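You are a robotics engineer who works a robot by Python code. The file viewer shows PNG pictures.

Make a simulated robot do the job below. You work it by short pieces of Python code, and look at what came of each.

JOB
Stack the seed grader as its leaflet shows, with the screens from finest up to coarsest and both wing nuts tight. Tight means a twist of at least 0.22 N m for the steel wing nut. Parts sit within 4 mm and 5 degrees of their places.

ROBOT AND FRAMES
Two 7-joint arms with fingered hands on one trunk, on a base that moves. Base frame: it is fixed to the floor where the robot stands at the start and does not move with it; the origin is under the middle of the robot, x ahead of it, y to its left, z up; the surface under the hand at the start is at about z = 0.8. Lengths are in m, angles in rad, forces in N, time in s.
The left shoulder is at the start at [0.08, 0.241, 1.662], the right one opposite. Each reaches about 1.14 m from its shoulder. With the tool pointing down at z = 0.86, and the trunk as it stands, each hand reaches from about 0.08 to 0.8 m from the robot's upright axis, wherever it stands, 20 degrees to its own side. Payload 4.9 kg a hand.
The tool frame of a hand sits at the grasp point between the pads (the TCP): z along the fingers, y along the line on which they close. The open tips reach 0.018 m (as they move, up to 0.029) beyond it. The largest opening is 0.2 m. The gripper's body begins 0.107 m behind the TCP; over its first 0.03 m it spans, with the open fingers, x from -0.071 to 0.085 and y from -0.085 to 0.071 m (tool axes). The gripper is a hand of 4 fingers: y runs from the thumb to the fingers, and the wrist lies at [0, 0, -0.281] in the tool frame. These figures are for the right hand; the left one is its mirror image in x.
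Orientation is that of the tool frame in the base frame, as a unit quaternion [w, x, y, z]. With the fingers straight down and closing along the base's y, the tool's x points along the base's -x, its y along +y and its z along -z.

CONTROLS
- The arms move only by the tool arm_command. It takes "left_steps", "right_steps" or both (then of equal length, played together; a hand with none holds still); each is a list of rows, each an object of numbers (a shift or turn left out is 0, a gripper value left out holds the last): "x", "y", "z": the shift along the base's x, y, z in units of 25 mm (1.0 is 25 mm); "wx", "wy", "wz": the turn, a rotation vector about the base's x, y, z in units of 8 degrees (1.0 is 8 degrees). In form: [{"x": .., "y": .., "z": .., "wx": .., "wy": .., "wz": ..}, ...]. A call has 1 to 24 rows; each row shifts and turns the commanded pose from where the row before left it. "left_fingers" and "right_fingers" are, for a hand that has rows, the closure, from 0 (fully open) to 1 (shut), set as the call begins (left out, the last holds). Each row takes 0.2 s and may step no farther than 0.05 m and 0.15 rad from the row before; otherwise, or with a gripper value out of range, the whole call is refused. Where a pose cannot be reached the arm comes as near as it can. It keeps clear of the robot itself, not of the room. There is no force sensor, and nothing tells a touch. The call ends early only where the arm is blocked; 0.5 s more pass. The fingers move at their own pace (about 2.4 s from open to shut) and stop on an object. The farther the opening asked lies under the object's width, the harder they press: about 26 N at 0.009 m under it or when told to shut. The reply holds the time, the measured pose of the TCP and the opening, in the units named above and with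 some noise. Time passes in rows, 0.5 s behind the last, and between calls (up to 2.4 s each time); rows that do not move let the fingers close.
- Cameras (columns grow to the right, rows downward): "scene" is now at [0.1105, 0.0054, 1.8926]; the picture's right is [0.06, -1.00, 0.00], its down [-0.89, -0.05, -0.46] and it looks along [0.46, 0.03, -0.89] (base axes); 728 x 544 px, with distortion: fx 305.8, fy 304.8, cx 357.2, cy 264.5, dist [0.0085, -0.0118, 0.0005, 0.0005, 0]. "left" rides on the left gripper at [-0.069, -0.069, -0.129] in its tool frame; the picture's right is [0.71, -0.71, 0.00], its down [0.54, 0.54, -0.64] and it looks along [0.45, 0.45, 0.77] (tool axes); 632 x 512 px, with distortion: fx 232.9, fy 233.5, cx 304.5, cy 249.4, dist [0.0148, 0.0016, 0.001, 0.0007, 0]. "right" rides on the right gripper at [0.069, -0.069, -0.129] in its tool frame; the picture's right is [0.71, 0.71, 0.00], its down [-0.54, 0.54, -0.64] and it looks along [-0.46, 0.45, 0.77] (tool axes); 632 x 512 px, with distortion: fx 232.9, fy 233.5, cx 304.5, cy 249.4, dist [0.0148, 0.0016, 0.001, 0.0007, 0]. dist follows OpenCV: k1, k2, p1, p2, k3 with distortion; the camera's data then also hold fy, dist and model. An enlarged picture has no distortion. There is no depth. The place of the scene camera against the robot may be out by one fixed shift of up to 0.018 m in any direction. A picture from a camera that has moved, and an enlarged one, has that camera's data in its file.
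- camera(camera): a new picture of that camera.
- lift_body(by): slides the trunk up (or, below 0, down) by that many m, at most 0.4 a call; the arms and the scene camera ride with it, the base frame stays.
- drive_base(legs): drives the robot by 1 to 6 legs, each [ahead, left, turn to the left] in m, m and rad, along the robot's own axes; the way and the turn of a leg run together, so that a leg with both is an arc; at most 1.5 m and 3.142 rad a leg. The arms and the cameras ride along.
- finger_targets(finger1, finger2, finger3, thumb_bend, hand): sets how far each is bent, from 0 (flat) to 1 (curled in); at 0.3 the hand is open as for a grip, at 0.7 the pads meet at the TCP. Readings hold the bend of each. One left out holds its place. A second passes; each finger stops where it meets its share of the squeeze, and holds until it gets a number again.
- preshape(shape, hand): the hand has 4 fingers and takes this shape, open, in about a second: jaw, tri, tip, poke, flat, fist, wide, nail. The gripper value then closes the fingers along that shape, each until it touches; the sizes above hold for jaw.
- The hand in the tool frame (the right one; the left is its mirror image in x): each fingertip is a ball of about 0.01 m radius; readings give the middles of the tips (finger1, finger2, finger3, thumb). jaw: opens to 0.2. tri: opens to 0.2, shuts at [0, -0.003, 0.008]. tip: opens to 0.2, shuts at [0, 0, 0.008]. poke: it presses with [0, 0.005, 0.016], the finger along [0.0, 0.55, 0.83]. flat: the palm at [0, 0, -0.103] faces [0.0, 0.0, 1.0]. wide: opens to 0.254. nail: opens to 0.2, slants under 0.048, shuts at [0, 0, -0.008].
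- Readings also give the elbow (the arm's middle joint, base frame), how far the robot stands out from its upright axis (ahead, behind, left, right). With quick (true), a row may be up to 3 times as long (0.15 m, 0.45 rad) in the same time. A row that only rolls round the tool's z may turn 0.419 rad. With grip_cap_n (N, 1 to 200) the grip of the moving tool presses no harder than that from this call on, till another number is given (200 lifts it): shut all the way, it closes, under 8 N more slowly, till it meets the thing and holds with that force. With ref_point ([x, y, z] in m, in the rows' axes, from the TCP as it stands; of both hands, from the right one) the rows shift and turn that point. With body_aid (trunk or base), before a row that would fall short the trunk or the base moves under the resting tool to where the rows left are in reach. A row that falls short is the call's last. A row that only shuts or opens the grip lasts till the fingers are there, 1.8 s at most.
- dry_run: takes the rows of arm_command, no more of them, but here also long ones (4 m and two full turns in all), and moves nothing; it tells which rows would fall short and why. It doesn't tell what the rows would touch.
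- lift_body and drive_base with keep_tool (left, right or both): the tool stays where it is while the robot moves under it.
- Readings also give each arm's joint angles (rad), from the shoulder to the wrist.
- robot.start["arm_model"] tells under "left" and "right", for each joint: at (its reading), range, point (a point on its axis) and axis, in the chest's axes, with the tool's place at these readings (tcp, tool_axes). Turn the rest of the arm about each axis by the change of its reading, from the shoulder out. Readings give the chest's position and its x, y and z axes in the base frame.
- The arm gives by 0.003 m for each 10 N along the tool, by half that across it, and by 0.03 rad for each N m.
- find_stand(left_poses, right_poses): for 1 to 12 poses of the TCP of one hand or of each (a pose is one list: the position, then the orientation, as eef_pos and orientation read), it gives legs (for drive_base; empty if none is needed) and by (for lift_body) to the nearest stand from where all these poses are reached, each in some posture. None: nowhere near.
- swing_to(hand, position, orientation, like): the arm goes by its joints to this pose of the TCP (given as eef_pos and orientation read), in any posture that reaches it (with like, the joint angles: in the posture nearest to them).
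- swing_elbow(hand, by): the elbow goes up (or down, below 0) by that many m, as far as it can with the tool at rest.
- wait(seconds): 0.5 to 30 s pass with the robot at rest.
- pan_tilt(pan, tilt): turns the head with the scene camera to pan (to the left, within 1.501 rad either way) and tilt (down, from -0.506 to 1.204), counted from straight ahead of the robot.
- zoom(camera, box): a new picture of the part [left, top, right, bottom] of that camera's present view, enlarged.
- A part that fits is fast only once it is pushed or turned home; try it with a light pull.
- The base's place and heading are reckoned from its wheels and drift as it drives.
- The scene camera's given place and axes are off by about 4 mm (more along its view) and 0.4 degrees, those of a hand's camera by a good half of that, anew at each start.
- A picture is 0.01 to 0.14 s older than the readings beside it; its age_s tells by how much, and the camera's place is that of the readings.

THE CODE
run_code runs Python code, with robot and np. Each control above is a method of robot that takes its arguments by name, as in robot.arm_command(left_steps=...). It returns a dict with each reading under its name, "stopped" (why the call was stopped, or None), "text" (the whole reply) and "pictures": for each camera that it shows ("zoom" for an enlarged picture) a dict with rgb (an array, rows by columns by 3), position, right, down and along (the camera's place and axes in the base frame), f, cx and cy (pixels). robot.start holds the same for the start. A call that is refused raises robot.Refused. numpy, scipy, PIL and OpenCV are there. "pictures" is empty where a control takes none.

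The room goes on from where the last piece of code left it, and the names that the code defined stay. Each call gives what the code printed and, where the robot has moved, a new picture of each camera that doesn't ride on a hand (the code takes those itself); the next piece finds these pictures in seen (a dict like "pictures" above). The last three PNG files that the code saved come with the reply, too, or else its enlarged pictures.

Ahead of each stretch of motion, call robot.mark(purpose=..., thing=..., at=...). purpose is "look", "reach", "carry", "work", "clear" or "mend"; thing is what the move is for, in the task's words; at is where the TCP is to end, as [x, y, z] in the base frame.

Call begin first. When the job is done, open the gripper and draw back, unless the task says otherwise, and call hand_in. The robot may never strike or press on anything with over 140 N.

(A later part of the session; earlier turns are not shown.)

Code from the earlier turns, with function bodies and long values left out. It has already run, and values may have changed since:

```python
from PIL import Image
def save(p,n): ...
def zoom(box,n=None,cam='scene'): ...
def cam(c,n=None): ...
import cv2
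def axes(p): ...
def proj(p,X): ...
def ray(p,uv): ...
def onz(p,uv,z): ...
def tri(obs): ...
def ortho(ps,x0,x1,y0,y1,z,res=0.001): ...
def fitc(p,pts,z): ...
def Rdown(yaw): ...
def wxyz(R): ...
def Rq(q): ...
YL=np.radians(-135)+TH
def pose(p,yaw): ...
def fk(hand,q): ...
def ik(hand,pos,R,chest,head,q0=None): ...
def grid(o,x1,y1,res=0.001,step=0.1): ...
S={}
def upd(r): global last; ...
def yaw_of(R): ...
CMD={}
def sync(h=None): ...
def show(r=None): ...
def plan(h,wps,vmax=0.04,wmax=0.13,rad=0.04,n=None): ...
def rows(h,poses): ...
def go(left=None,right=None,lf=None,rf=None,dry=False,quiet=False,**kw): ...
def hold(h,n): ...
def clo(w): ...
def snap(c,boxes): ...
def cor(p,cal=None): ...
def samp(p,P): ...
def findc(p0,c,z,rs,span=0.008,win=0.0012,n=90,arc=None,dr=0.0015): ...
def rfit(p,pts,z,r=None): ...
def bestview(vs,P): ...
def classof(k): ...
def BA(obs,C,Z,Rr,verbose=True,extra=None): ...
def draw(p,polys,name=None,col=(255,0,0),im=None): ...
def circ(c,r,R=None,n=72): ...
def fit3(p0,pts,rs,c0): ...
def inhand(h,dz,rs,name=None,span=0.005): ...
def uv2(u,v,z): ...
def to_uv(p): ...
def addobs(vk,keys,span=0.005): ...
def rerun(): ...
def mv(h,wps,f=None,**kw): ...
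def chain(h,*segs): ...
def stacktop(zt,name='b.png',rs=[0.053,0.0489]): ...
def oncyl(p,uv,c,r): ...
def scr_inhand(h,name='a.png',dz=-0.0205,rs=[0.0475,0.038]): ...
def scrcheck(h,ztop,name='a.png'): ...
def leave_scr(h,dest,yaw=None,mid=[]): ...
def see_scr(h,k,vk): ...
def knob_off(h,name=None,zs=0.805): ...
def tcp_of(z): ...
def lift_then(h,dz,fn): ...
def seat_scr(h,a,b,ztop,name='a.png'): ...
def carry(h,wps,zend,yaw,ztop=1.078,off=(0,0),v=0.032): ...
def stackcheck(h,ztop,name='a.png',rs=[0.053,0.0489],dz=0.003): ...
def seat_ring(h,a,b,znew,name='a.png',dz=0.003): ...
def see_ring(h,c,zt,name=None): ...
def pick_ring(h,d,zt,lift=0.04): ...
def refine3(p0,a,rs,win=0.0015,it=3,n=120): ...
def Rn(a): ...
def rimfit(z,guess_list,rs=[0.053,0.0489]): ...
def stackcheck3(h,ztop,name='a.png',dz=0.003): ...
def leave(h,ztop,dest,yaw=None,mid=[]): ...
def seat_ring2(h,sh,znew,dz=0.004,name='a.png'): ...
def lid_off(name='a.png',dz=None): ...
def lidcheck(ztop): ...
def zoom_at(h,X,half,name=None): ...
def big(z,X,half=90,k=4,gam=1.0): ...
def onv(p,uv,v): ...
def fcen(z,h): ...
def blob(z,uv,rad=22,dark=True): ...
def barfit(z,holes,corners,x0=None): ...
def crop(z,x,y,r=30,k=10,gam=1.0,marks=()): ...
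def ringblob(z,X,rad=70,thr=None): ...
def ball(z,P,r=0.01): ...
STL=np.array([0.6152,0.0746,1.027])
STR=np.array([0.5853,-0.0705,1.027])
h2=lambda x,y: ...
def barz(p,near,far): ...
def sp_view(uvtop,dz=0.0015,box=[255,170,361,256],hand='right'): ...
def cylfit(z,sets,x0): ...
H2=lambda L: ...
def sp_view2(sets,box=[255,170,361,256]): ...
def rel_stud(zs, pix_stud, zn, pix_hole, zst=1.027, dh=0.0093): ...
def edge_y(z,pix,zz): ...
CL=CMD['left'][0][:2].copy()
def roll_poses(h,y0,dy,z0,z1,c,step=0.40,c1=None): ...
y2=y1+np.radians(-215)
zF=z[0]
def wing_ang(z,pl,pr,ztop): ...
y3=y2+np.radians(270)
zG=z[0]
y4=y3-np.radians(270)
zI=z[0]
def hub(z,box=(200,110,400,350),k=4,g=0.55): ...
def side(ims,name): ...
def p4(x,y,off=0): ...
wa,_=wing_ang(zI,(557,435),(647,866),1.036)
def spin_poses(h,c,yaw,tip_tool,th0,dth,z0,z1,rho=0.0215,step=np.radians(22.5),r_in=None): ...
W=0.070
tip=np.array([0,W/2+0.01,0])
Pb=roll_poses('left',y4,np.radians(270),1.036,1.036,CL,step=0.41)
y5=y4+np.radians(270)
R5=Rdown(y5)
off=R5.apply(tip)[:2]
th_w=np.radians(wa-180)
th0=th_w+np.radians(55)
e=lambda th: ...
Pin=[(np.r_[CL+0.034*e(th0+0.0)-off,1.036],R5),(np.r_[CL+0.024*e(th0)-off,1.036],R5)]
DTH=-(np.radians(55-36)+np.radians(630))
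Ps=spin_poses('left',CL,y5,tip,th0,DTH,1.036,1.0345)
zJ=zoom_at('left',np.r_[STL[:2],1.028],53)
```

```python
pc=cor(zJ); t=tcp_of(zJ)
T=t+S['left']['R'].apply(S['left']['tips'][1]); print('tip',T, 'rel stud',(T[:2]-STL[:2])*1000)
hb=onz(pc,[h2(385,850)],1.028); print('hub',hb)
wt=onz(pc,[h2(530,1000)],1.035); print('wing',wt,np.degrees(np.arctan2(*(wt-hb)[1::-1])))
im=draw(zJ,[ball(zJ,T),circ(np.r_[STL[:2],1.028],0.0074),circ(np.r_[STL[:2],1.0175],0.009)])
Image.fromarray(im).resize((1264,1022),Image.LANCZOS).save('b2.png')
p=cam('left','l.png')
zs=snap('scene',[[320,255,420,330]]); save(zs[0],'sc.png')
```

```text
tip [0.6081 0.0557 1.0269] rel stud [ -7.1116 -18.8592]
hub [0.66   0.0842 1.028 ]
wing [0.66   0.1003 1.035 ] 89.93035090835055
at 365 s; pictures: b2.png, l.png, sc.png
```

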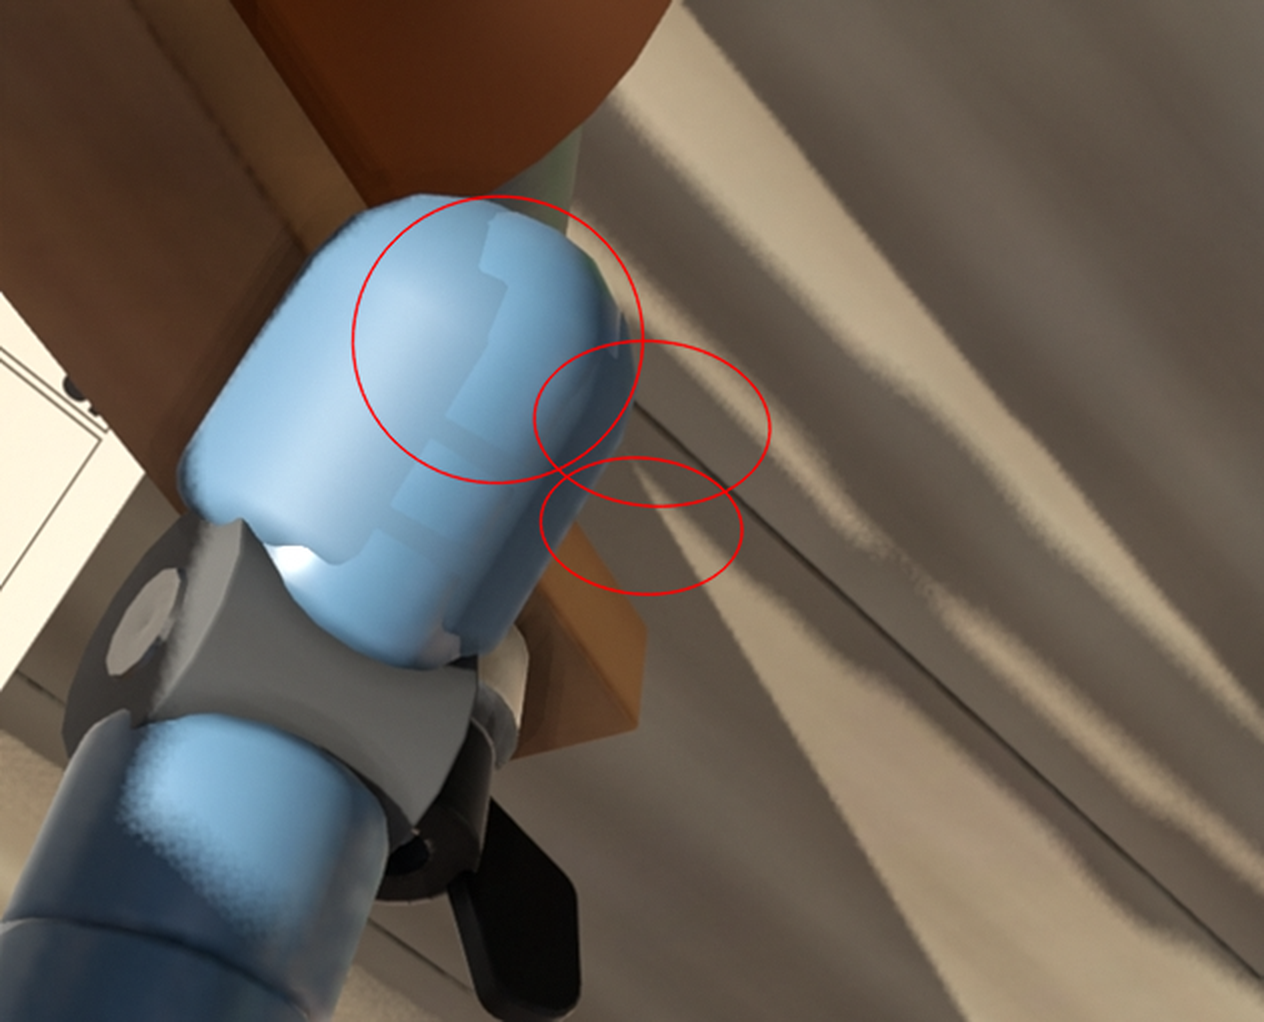

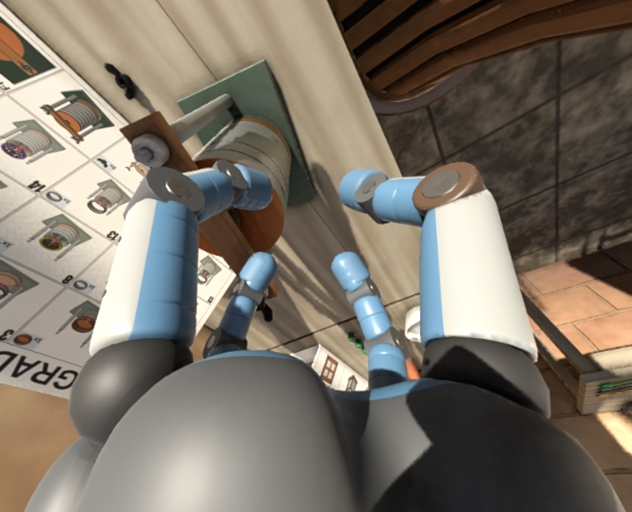

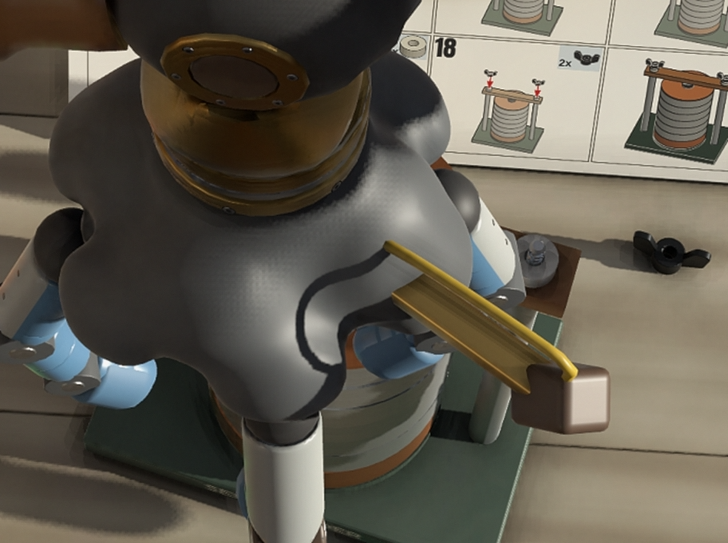

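```python
ps=cor(zs[0])
sr=onz(ps,[(536,243)],1.027); print('right stud',sr, 'was',STR)
print('left hub',hb, 'dist',np.linalg.norm(hb[:2]-sr[:2]),'mid',(hb[:2]+sr[:2])/2,'ang',np.degrees(np.arctan2(*(hb-sr)[1::-1])))
for nm,px in (('base FL',(83,452)),('base BR',(563,317)),('base R edge',(511,540))): print(nm,onz(ps,[px],0.811))
z1=snap('left',[[100,50,330,236]]); save(z1[0],'l1.png')
pr=cam('right','r.png')
```

```text
right stud [ 0.5911 -0.0494  1.027 ] was [ 0.5853 -0.0705  1.027 ]
left hub [0.66   0.0842 1.028 ] dist 0.1503359355209795 mid [0.6256 0.0174] ang 62.7176876644542
base FL [0.6055 0.129  0.811 ]
base BR [ 0.6388 -0.0968  0.811 ]
base R edge [ 0.5396 -0.0532  0.811 ]
at 365 s; pictures: l1.png, r.png
```

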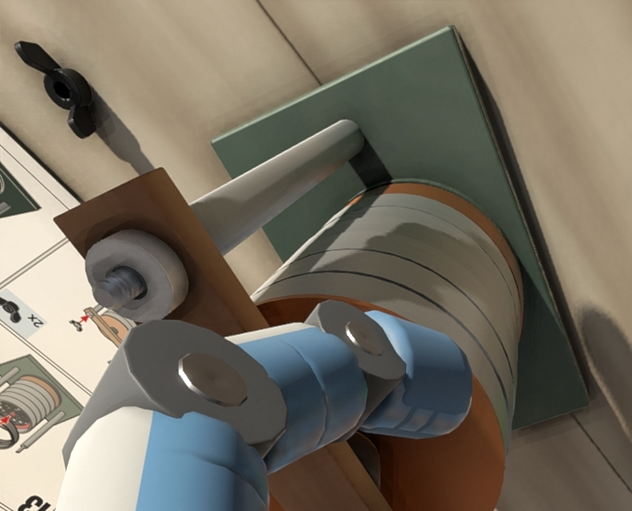

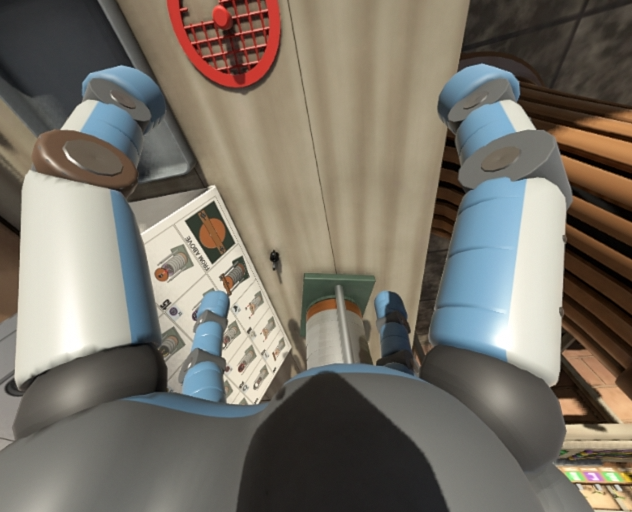

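```python
STL2=np.array([0.6595,0.0838,1.027])
p0=CMD['left'][0]
y6=np.radians(-45)
CL=STL2[:2]+np.array([0.0014,0.0009])
robot.mark(purpose="mend",thing="left wing nut",at=[CL[0],CL[1],1.066])
P=plan('left',[(np.r_[p0[:2],1.064],None),(np.r_[CL,1.066],y6)],vmax=0.025)
r=go(left=P,lf=clo(0.056))
z=snap('left',[[255,170,361,256]]); zK=z[0]; print(tcp_of(zK))
Image.fromarray(zK['rgb']).resize((1264,1022),Image.LANCZOS).save('b2.png')
zs=snap('scene',[[320,255,420,330]]); save(zs[0],'sc.png')
zr=zoom_at('right',[0.6,-0.03,0.86],70,'r.png')
```

```text
t 367.7 stopped None chest [0.2017, 0.1022, 1.5418]
left [0.6587 0.0849 1.0653] yaw -44.9 tilt [-0.006  0.   ] w 0.057 err [-2.2  0.2 -0.7] q [0.798, 0.983, -1.784, 2.231, 0.984, -1.773, 2.426] el [0.646, 0.4977, 1.2833]
right [ 0.5571 -0.2775  0.9622] yaw 21.2 tilt [-0.006 -0.001] w 0.1991 err [ 1.  -1.1  2.2] q [1.101, 1.485, -2.351, 2.208, 0.97, -1.037, -0.829] el [0.3724, -0.5677, 1.4744]
[0.6596 0.0849 1.0677]
at 368 s; pictures: scene, b2.png, sc.png, r.png
```

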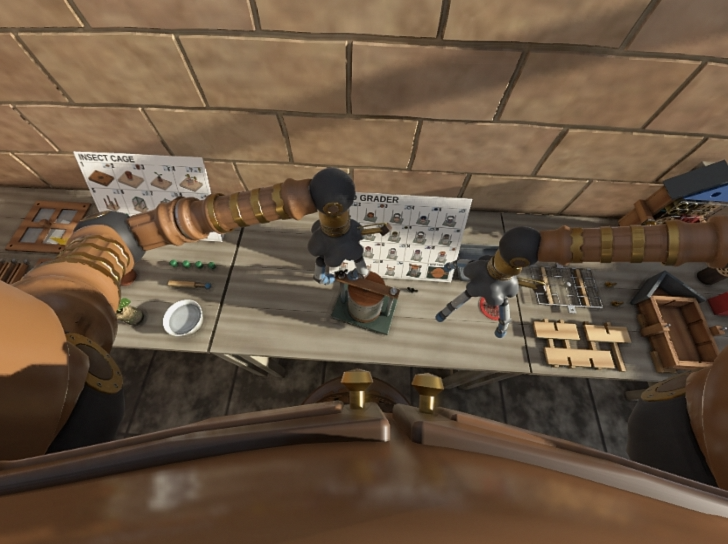

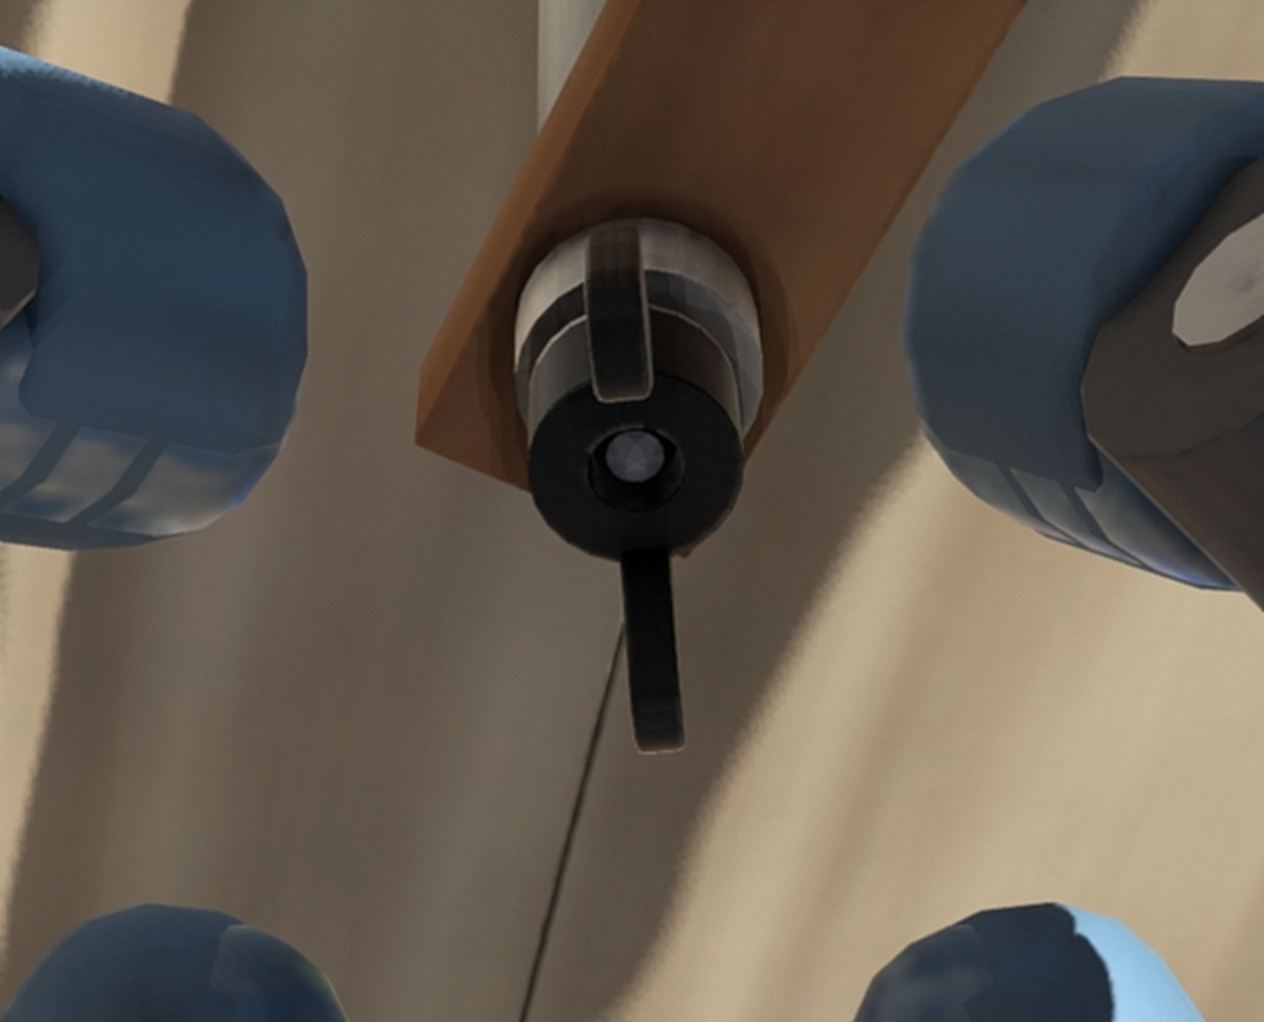

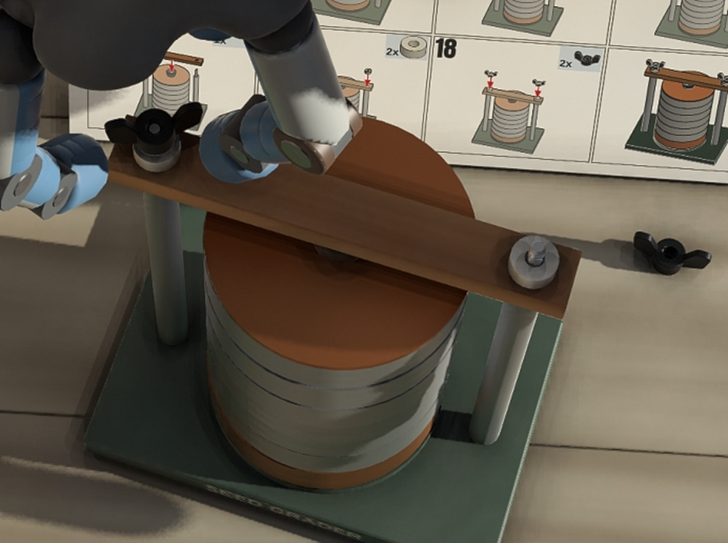

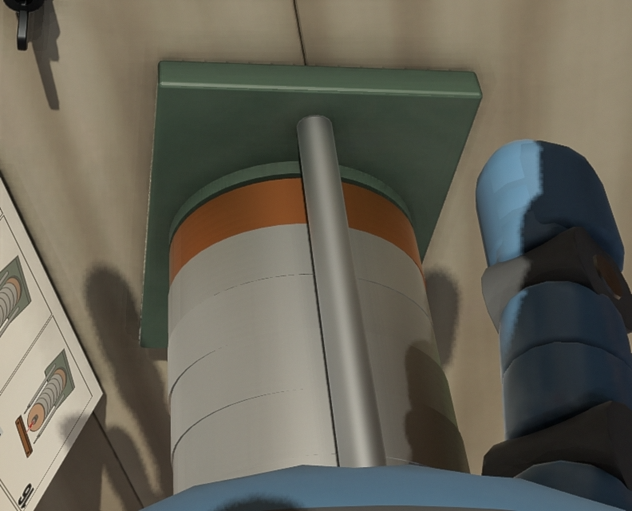

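```python
hub(zK,(240,90,400,300),k=5,g=0.5).save('cmp.png')
t=tcp_of(zK); pc=cor(zK)
X=onz(pc,[h2(636,470)],1.0285); print(X,(X-fcen(zK,'left'))*1000)
print(wing_ang(zK,(617,325),(657,735),1.036))
ps=cor(zs[0]); print(onz(ps,[(536,243)],1.027),onz(ps,[(153,125)],1.0285))
```

```text
[0.6579 0.0845 1.0285] [ -2.8239  -1.8423 -39.1914]
(np.float64(95.62026983872697), np.float64(0.03291237078249149))
[ 0.5915 -0.0494  1.027 ] [0.6571 0.0828 1.0285]
at 368 s; pictures: cmp.png
```

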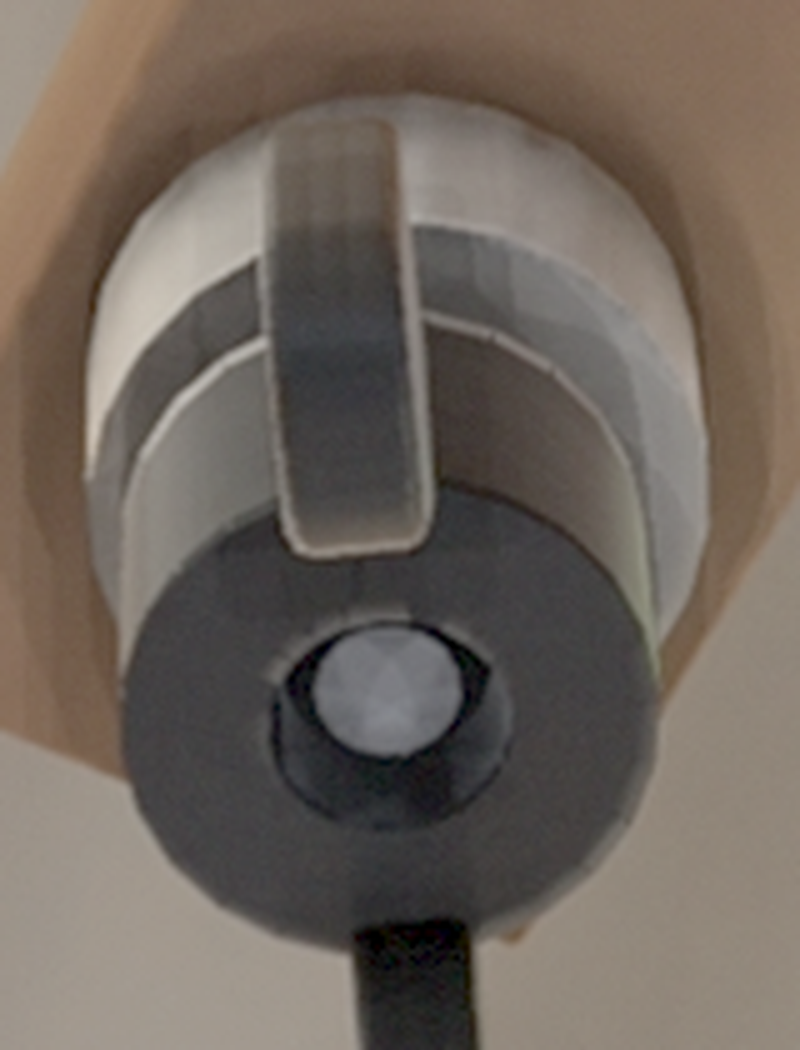

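```python
CL=np.array([0.6585,0.0835])
robot.mark(purpose="work",thing="left wing nut",at=[CL[0],CL[1],1.036])
r=mv('left',[(np.r_[CL,1.045],np.radians(-41)),(np.r_[CL,1.036],np.radians(-41))],vmax=0.012,f=clo(0.034),quiet=True)
z=snap('left',[[255,185,361,271]]); zL=z[0]; show()
X=onz(cor(zL),[h2(600,570)],1.0285)
Image.fromarray(zL['rgb']).resize((1264,1022),Image.LANCZOS).save('b2.png')
```

```text
t 369.0 stopped None chest [0.2017, 0.1023, 1.5419]
left [0.6574 0.0833 1.0351] yaw -40.7 tilt [-0.002  0.005] w 0.0344 err [-1.1 -0.2 -0.9] q [0.812, 0.949, -1.838, 2.196, 0.92, -1.742, 2.473] el [0.6369, 0.4976, 1.2726]
right [ 0.5571 -0.2775  0.9622] yaw 21.2 tilt [-0.006 -0.001] w 0.1991 err [ 1.  -1.1  2.2] q [1.1, 1.485, -2.351, 2.208, 0.97, -1.037, -0.829] el [0.3724, -0.5677, 1.4744]
at 369 s; pictures: scene, b2.png
```

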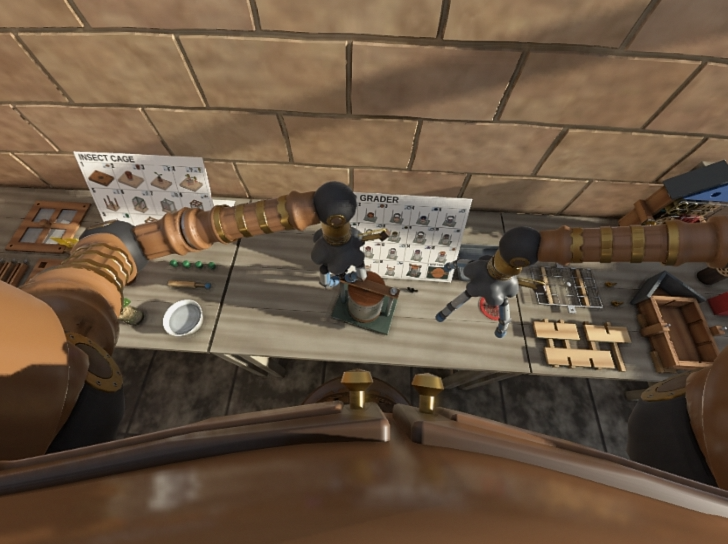

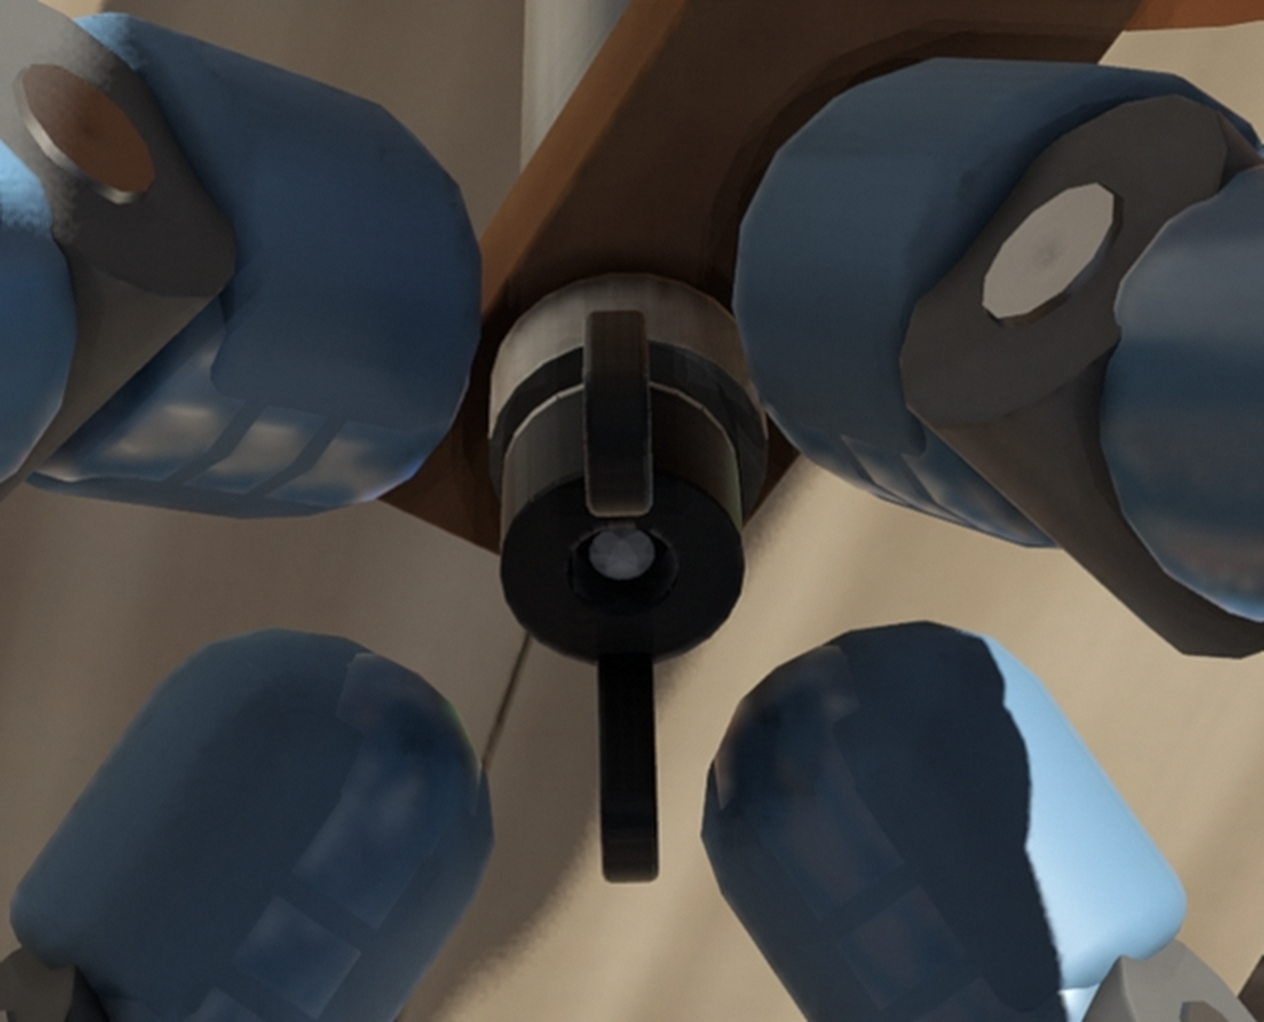

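```python
X=onz(cor(zL),[h2(623,568)],1.0285); d=(X-fcen(zL,'left'))[:2]; print(d*1000, tcp_of(zL))
CL=CL+np.clip(d,-0.0015,0.0015)*0.7
y7=np.radians(-41)
P=[(np.r_[CL,1.036],Rdown(y7))]*3+roll_poses('left',y7,np.radians(-320),1.036,1.0345,CL,step=0.37)
r=go(left=P,lf=clo(0.011),grip_cap_n=5)
y8=y7-np.radians(320)
print(S['left']['tips'],r['left_bend'])
z=snap('left',[[255,185,361,271]]); zM=z[0]; print(tcp_of(zM))
Image.fromarray(zM['rgb']).resize((1264,1022),Image.LANCZOS).save('b2.png')
zs=snap('scene',[[320,255,420,330]]); save(zs[0],'sc.png')
```

```text
[-1.2478 -0.8942] [0.6577 0.0838 1.0363]
t 373.4 stopped None chest [0.2014, 0.1014, 1.5446]
left [0.6544 0.0832 1.0346] yaw -0.9 tilt [-0.004 -0.002] w 0.0137 err [-3.2  0.3  0.1] q [0.283, 1.834, -2.417, 2.196, 1.25, -0.735, -2.594] el [0.7631, 0.3336, 1.6295]
right [ 0.5572 -0.2774  0.9623] yaw 21.2 tilt [-0.006 -0.001] w 0.1991 err [ 1.1 -1.   2.3] q [1.1, 1.482, -2.351, 2.208, 0.967, -1.038, -0.826] el [0.3721, -0.565, 1.4754]
[[-0.0158  0.0015  0.0084]
 [-0.0003  0.0148  0.007 ]
 [ 0.0152 -0.0009  0.0078]
 [-0.0001 -0.0155  0.0067]] [0.68, 0.68, 0.68, 0.67]
[0.656  0.0826 1.0352]
at 373 s; pictures: scene, b2.png, sc.png
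```

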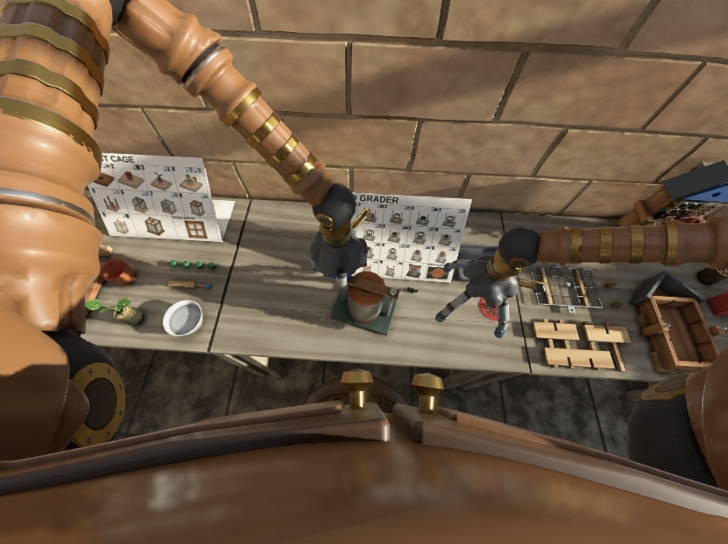

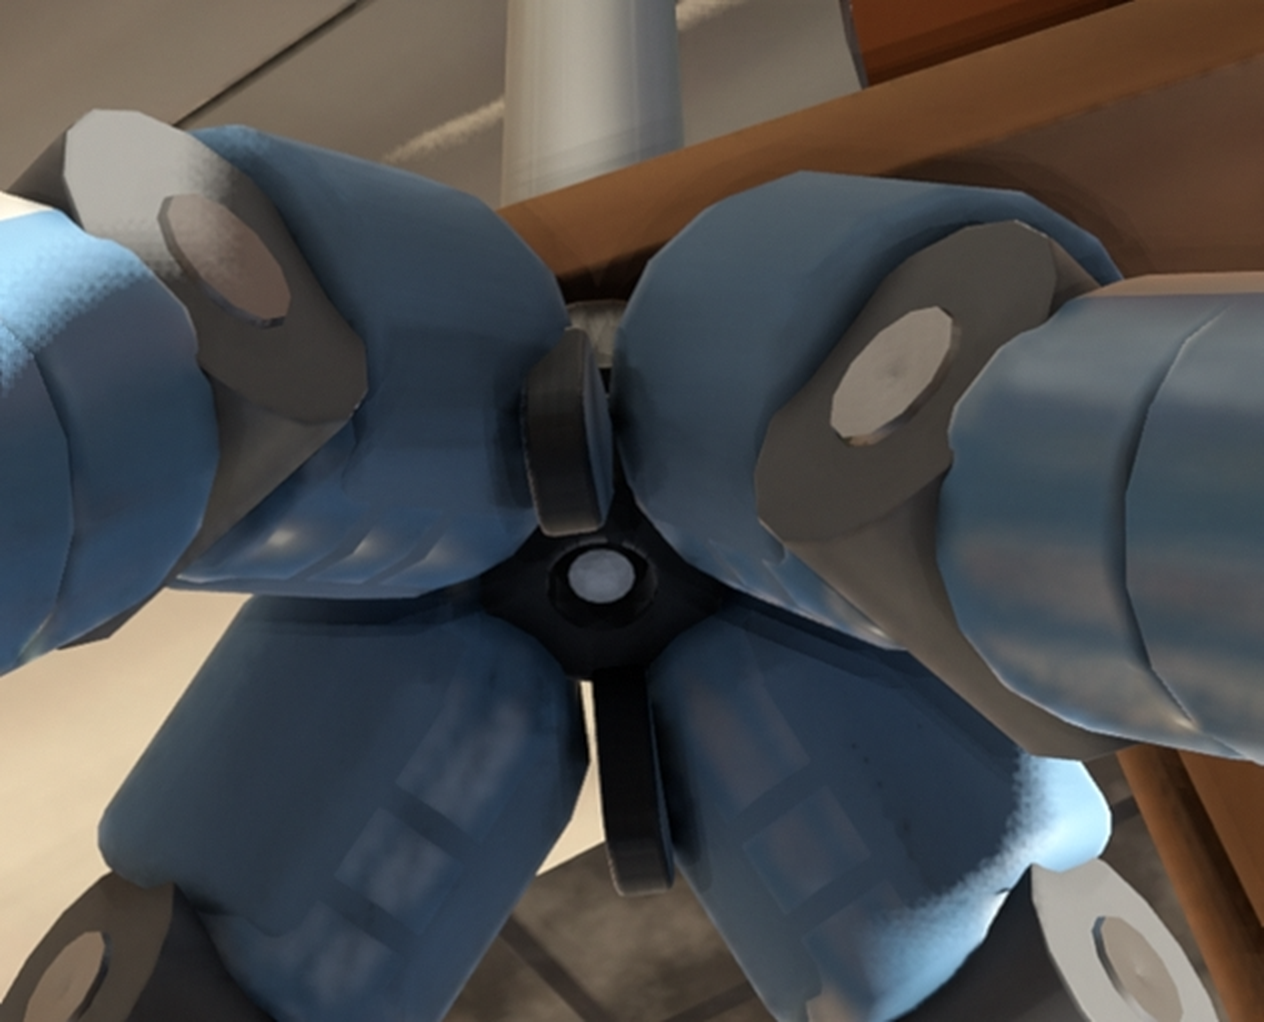

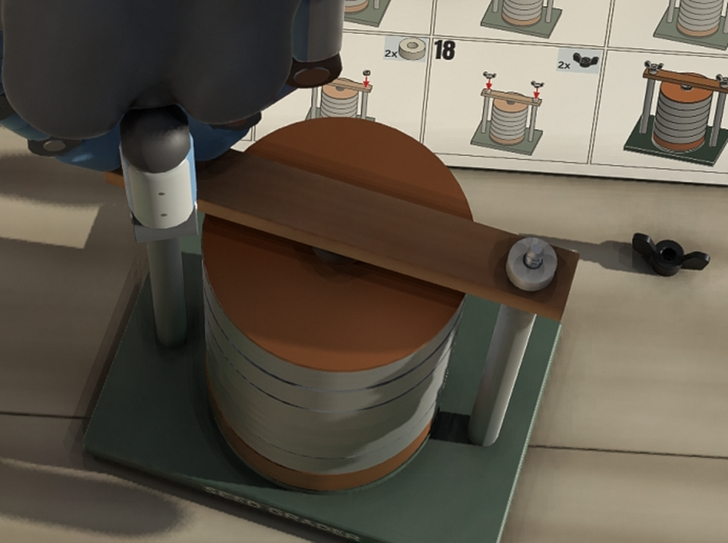

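```python
r=go(left=hold('left',2),lf=clo(0.056))
print([l for l in r['text'].split('\n') if 'allow' in l])
z=snap('left',[[255,185,361,271]]); zN=z[0]; print(tcp_of(zN))
side([hub(q,(230,110,380,350)) for q in (zI,zL,zN)],'cmp.png')
print(robot.start['arm_model']['left'])
```

```text
t 375.1 stopped None chest [0.2015, 0.1017, 1.5446]
left [0.6549 0.0836 1.0349] yaw -0.9 tilt [-0.004  0.   ] w 0.0582 err [-2.7  0.7  0.4] q [0.283, 1.834, -2.417, 2.196, 1.251, -0.737, -2.592] el [0.7612, 0.3358, 1.6335]
right [ 0.5571 -0.2775  0.9622] yaw 21.2 tilt [-0.006 -0.001] w 0.1991 err [ 1.  -1.1  2.2] q [1.1, 1.482, -2.353, 2.208, 0.967, -1.037, -0.827] el [0.3736, -0.5685, 1.4773]
["left joints allow a turn about the tool's z of: [0.524, -6.283]"]
[0.6557 0.083  1.0356]
{'at': [0.58538, 0.48381, 0.03107, 1.39277, -0.01326, -1.87361, 0.954], 'range': [[-1.8675, 1.8675], [-1.15192, 2.16421], [-2.56563, 2.56563], [0.03491, 2.56563], [-2.86234, 2.86234], [-2.00713, 2.00713], [-3.00197, 3.00197]], 'point': [[0.0725, 0.24, 0.1109], [0.073, 0.2401, 0.0006], [0.1255, 0.2746, -0.1179], [0.2778, 0.3765, -0.3751], [0.391, 0.4562, -0.3744], [0.6089, 0.6111, -0.289], [0.6094, 0.6112, -0.359]], 'axis': [[-0.0042, -0.0005, 1.0], [0.5525, -0.8335, 0.0019], [-0.3914, -0.2574, 0.8835], [0.5751, -0.8179, 0.0165], [-0.7763, -0.552, -0.3043], [0.5785, -0.8157, 0.0039], [-0.0074, -0.0005, 1.0]], 'slides': [False, False, False, False, False, False, False], 'tcp': [0.611, 0.6113, -0.5697], 'tool_axes': [[-1.0, 0.0, -0.0074], [0.0, 1.0, 0.0005], [0.0074, 0.0005, -1.0]]}
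at 375 s; pictures: scene, cmp.png
```

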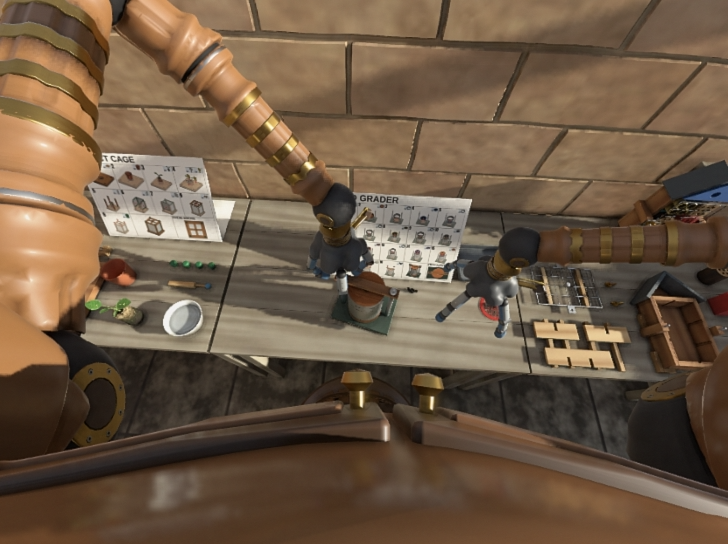

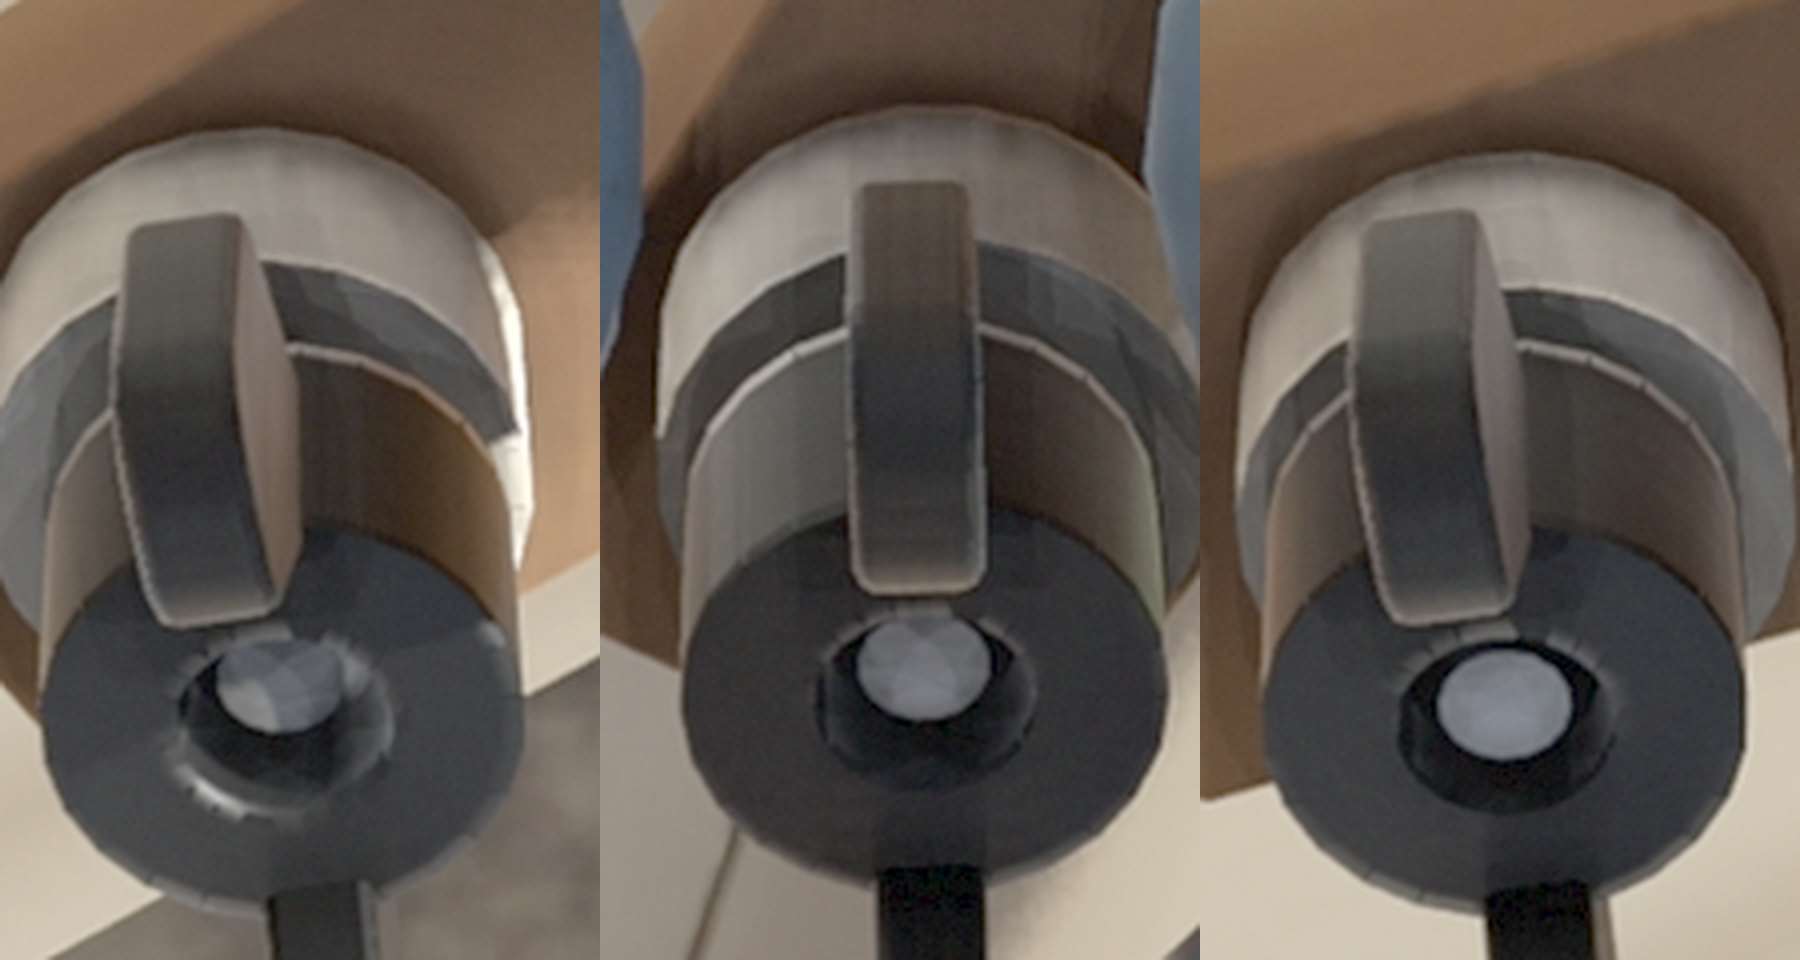

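```python
Pb=roll_poses('left',y8,np.radians(360),1.0345,1.0345,CL,step=0.41)
r=go(left=Pb,dry=True)
a=robot.dry_run(left_steps=rows('left',Pb))['text']
if 'every row is in reach' in a:
    r=go(left=Pb); y9=y8+np.radians(360)
    print([l for l in r['text'].split('\n') if 'allow' in l])
    z=snap('left',[[255,185,361,271]]); zO=z[0]; print(tcp_of(zO))
    Image.fromarray(zO['rgb']).resize((1264,1022),Image.LANCZOS).save('b2.png')
```

```text
16 every row is in reach
left fingertips at the last pose, as now bent (base frame): [[0.694, 0.082, 1.026], [0.657, 0.12, 1.027], [0.618, 0.084, 1.026], [0.655, 0.045, 1.026]]
t 379.0 stopped None chest [0.2008, 0.1017, 1.542]
left [0.6567 0.0834 1.035 ] yaw -0.7 tilt [-0.008 -0.002] w 0.0582 err [-0.9  0.5  0.5] q [0.88, 0.742, -1.752, 2.194, 0.785, -1.904, 3.016] el [0.5786, 0.4806, 1.2061]
right [ 0.5568 -0.2776  0.9625] yaw 21.2 tilt [-0.006 -0.001] w 0.1991 err [ 0.7 -1.2  2.5] q [1.1, 1.485, -2.349, 2.21, 0.972, -1.037, -0.829] el [0.3733, -0.5671, 1.4755]
["left joints allow a turn about the tool's z of: [6.283, 0.0]"]
[0.6556 0.0831 1.0348]
at 379 s; pictures: scene, b2.png
```

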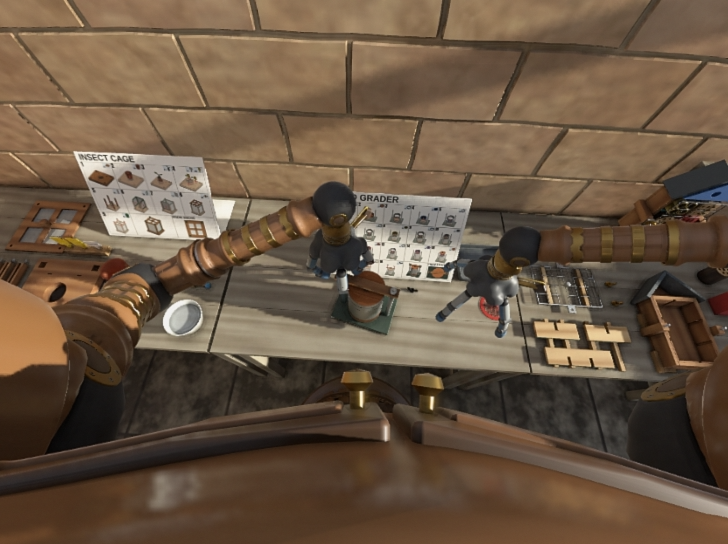

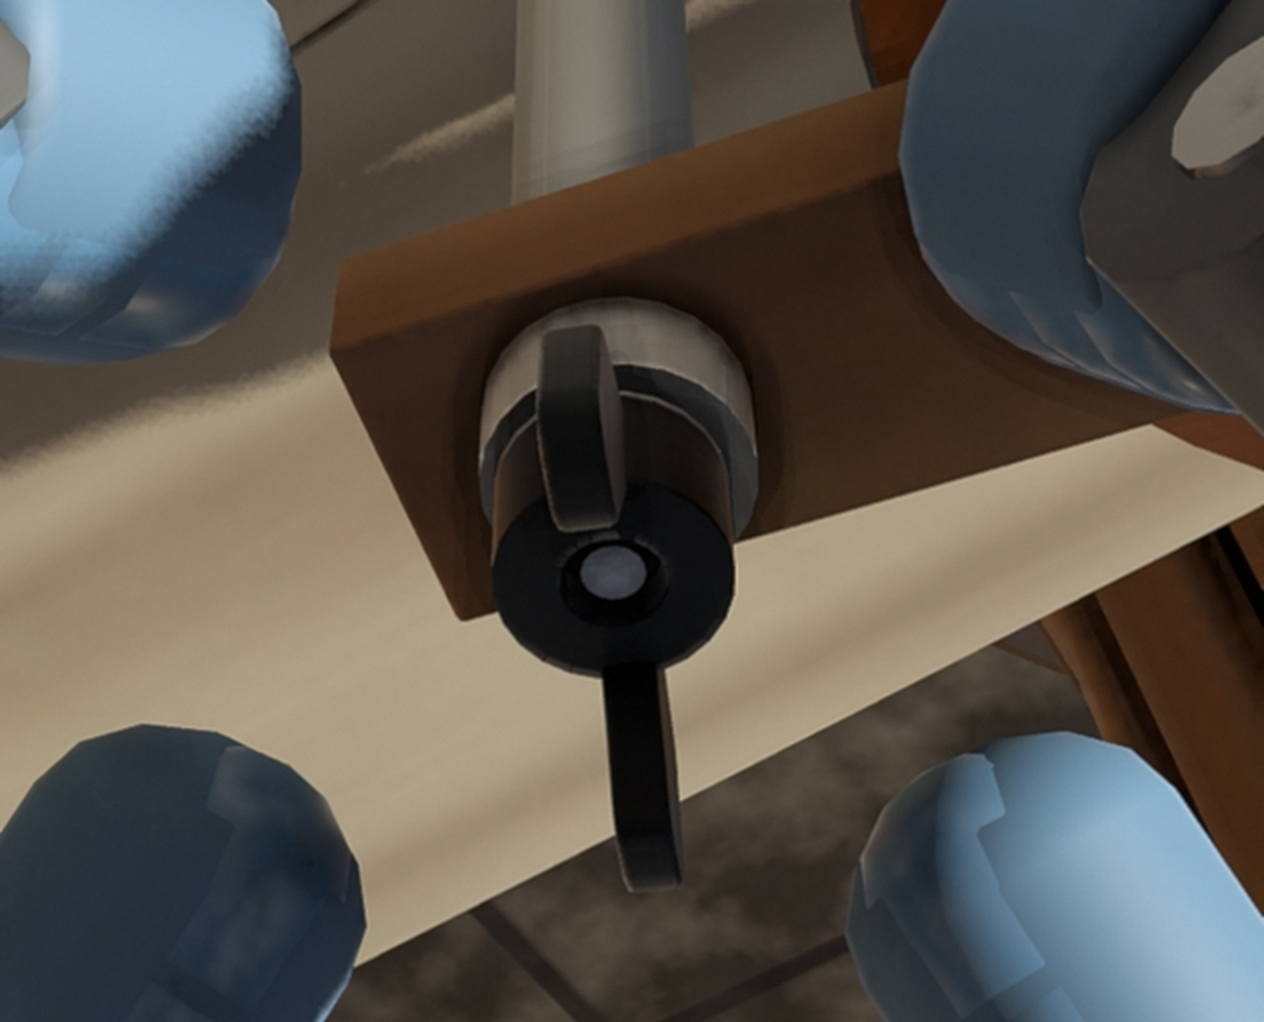

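```python
def lag(h):
    T=S[h]['tips']; a=[]
    for t in T: a.append(t)
    T=np.array(a); c=T[:,:2].mean(0)
    ang=np.degrees(np.arctan2(T[:,1],T[:,0])); nom=np.array([180,90,0,-90]) if h=='left' else np.array([0,90,180,-90])
    d=np.linalg.norm(T[:,:2],axis=1); da=-((ang-nom+180)%360-180)
    return np.round(np.radians(da)*d*1000,1), np.round(d*1000,1), np.round(T[:,2]*1000,1)
BOX=[325,295,405,355]
def base_pic(): return snap('scene',[BOX])[0]
zb0=base_pic(); save(zb0,'base.png')
def track(z,z0,px,half=28,zz=0.811):
    x,y=px; T=cv2.cvtColor(z0['rgb'][y-half:y+half,x-half:x+half],cv2.COLOR_RGB2GRAY); I=cv2.cvtColor(z['rgb'],cv2.COLOR_RGB2GRAY)
    m=cv2.matchTemplate(I,T,cv2.TM_CCOEFF_NORMED); _,s,_,l=cv2.minMaxLoc(m)
    return np.round((onz(cor(z),[(l[0]+half,l[1]+half)],zz)-onz(cor(z0),[px],zz))[:2]*1000,1),round(s,2)
P=[(np.r_[CL,1.0350],Rdown(y9))]*3+roll_poses('left',y9,np.radians(-140),1.035,1.0348,CL,step=0.37)
r=go(left=P,lf=clo(0.011),grip_cap_n=5)
yc=y9-np.radians(140)
print(lag('left'))
z=snap('left',[[255,185,361,271]]); zP=z[0]
Image.fromarray(zP['rgb']).resize((1264,1022),Image.LANCZOS).save('b2.png')
```

```text
t 382.8 stopped None chest [0.2009, 0.1017, 1.5452]
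left [0.6561 0.0828 1.0332] yaw -141.0 tilt [0.004 0.006] w 0.0156 err [-1.5 -0.1 -1.6] q [0.675, 1.278, -1.998, 2.196, 1.073, -1.421, 0.934] el [0.7174, 0.4853, 1.3985]
right [ 0.557  -0.2774  0.9623] yaw 21.2 tilt [-0.006 -0.001] w 0.1991 err [ 0.9 -1.   2.3] q [1.1, 1.482, -2.353, 2.206, 0.967, -1.035, -0.829] el [0.3727, -0.5661, 1.4757]
(array([-0. , -0.5, -0.4,  0.2]), array([15.5, 16.2, 15.9, 15.7]), array([6.9, 6.7, 6.9, 6.8]))
at 383 s; pictures: scene, base.png, b2.png
```

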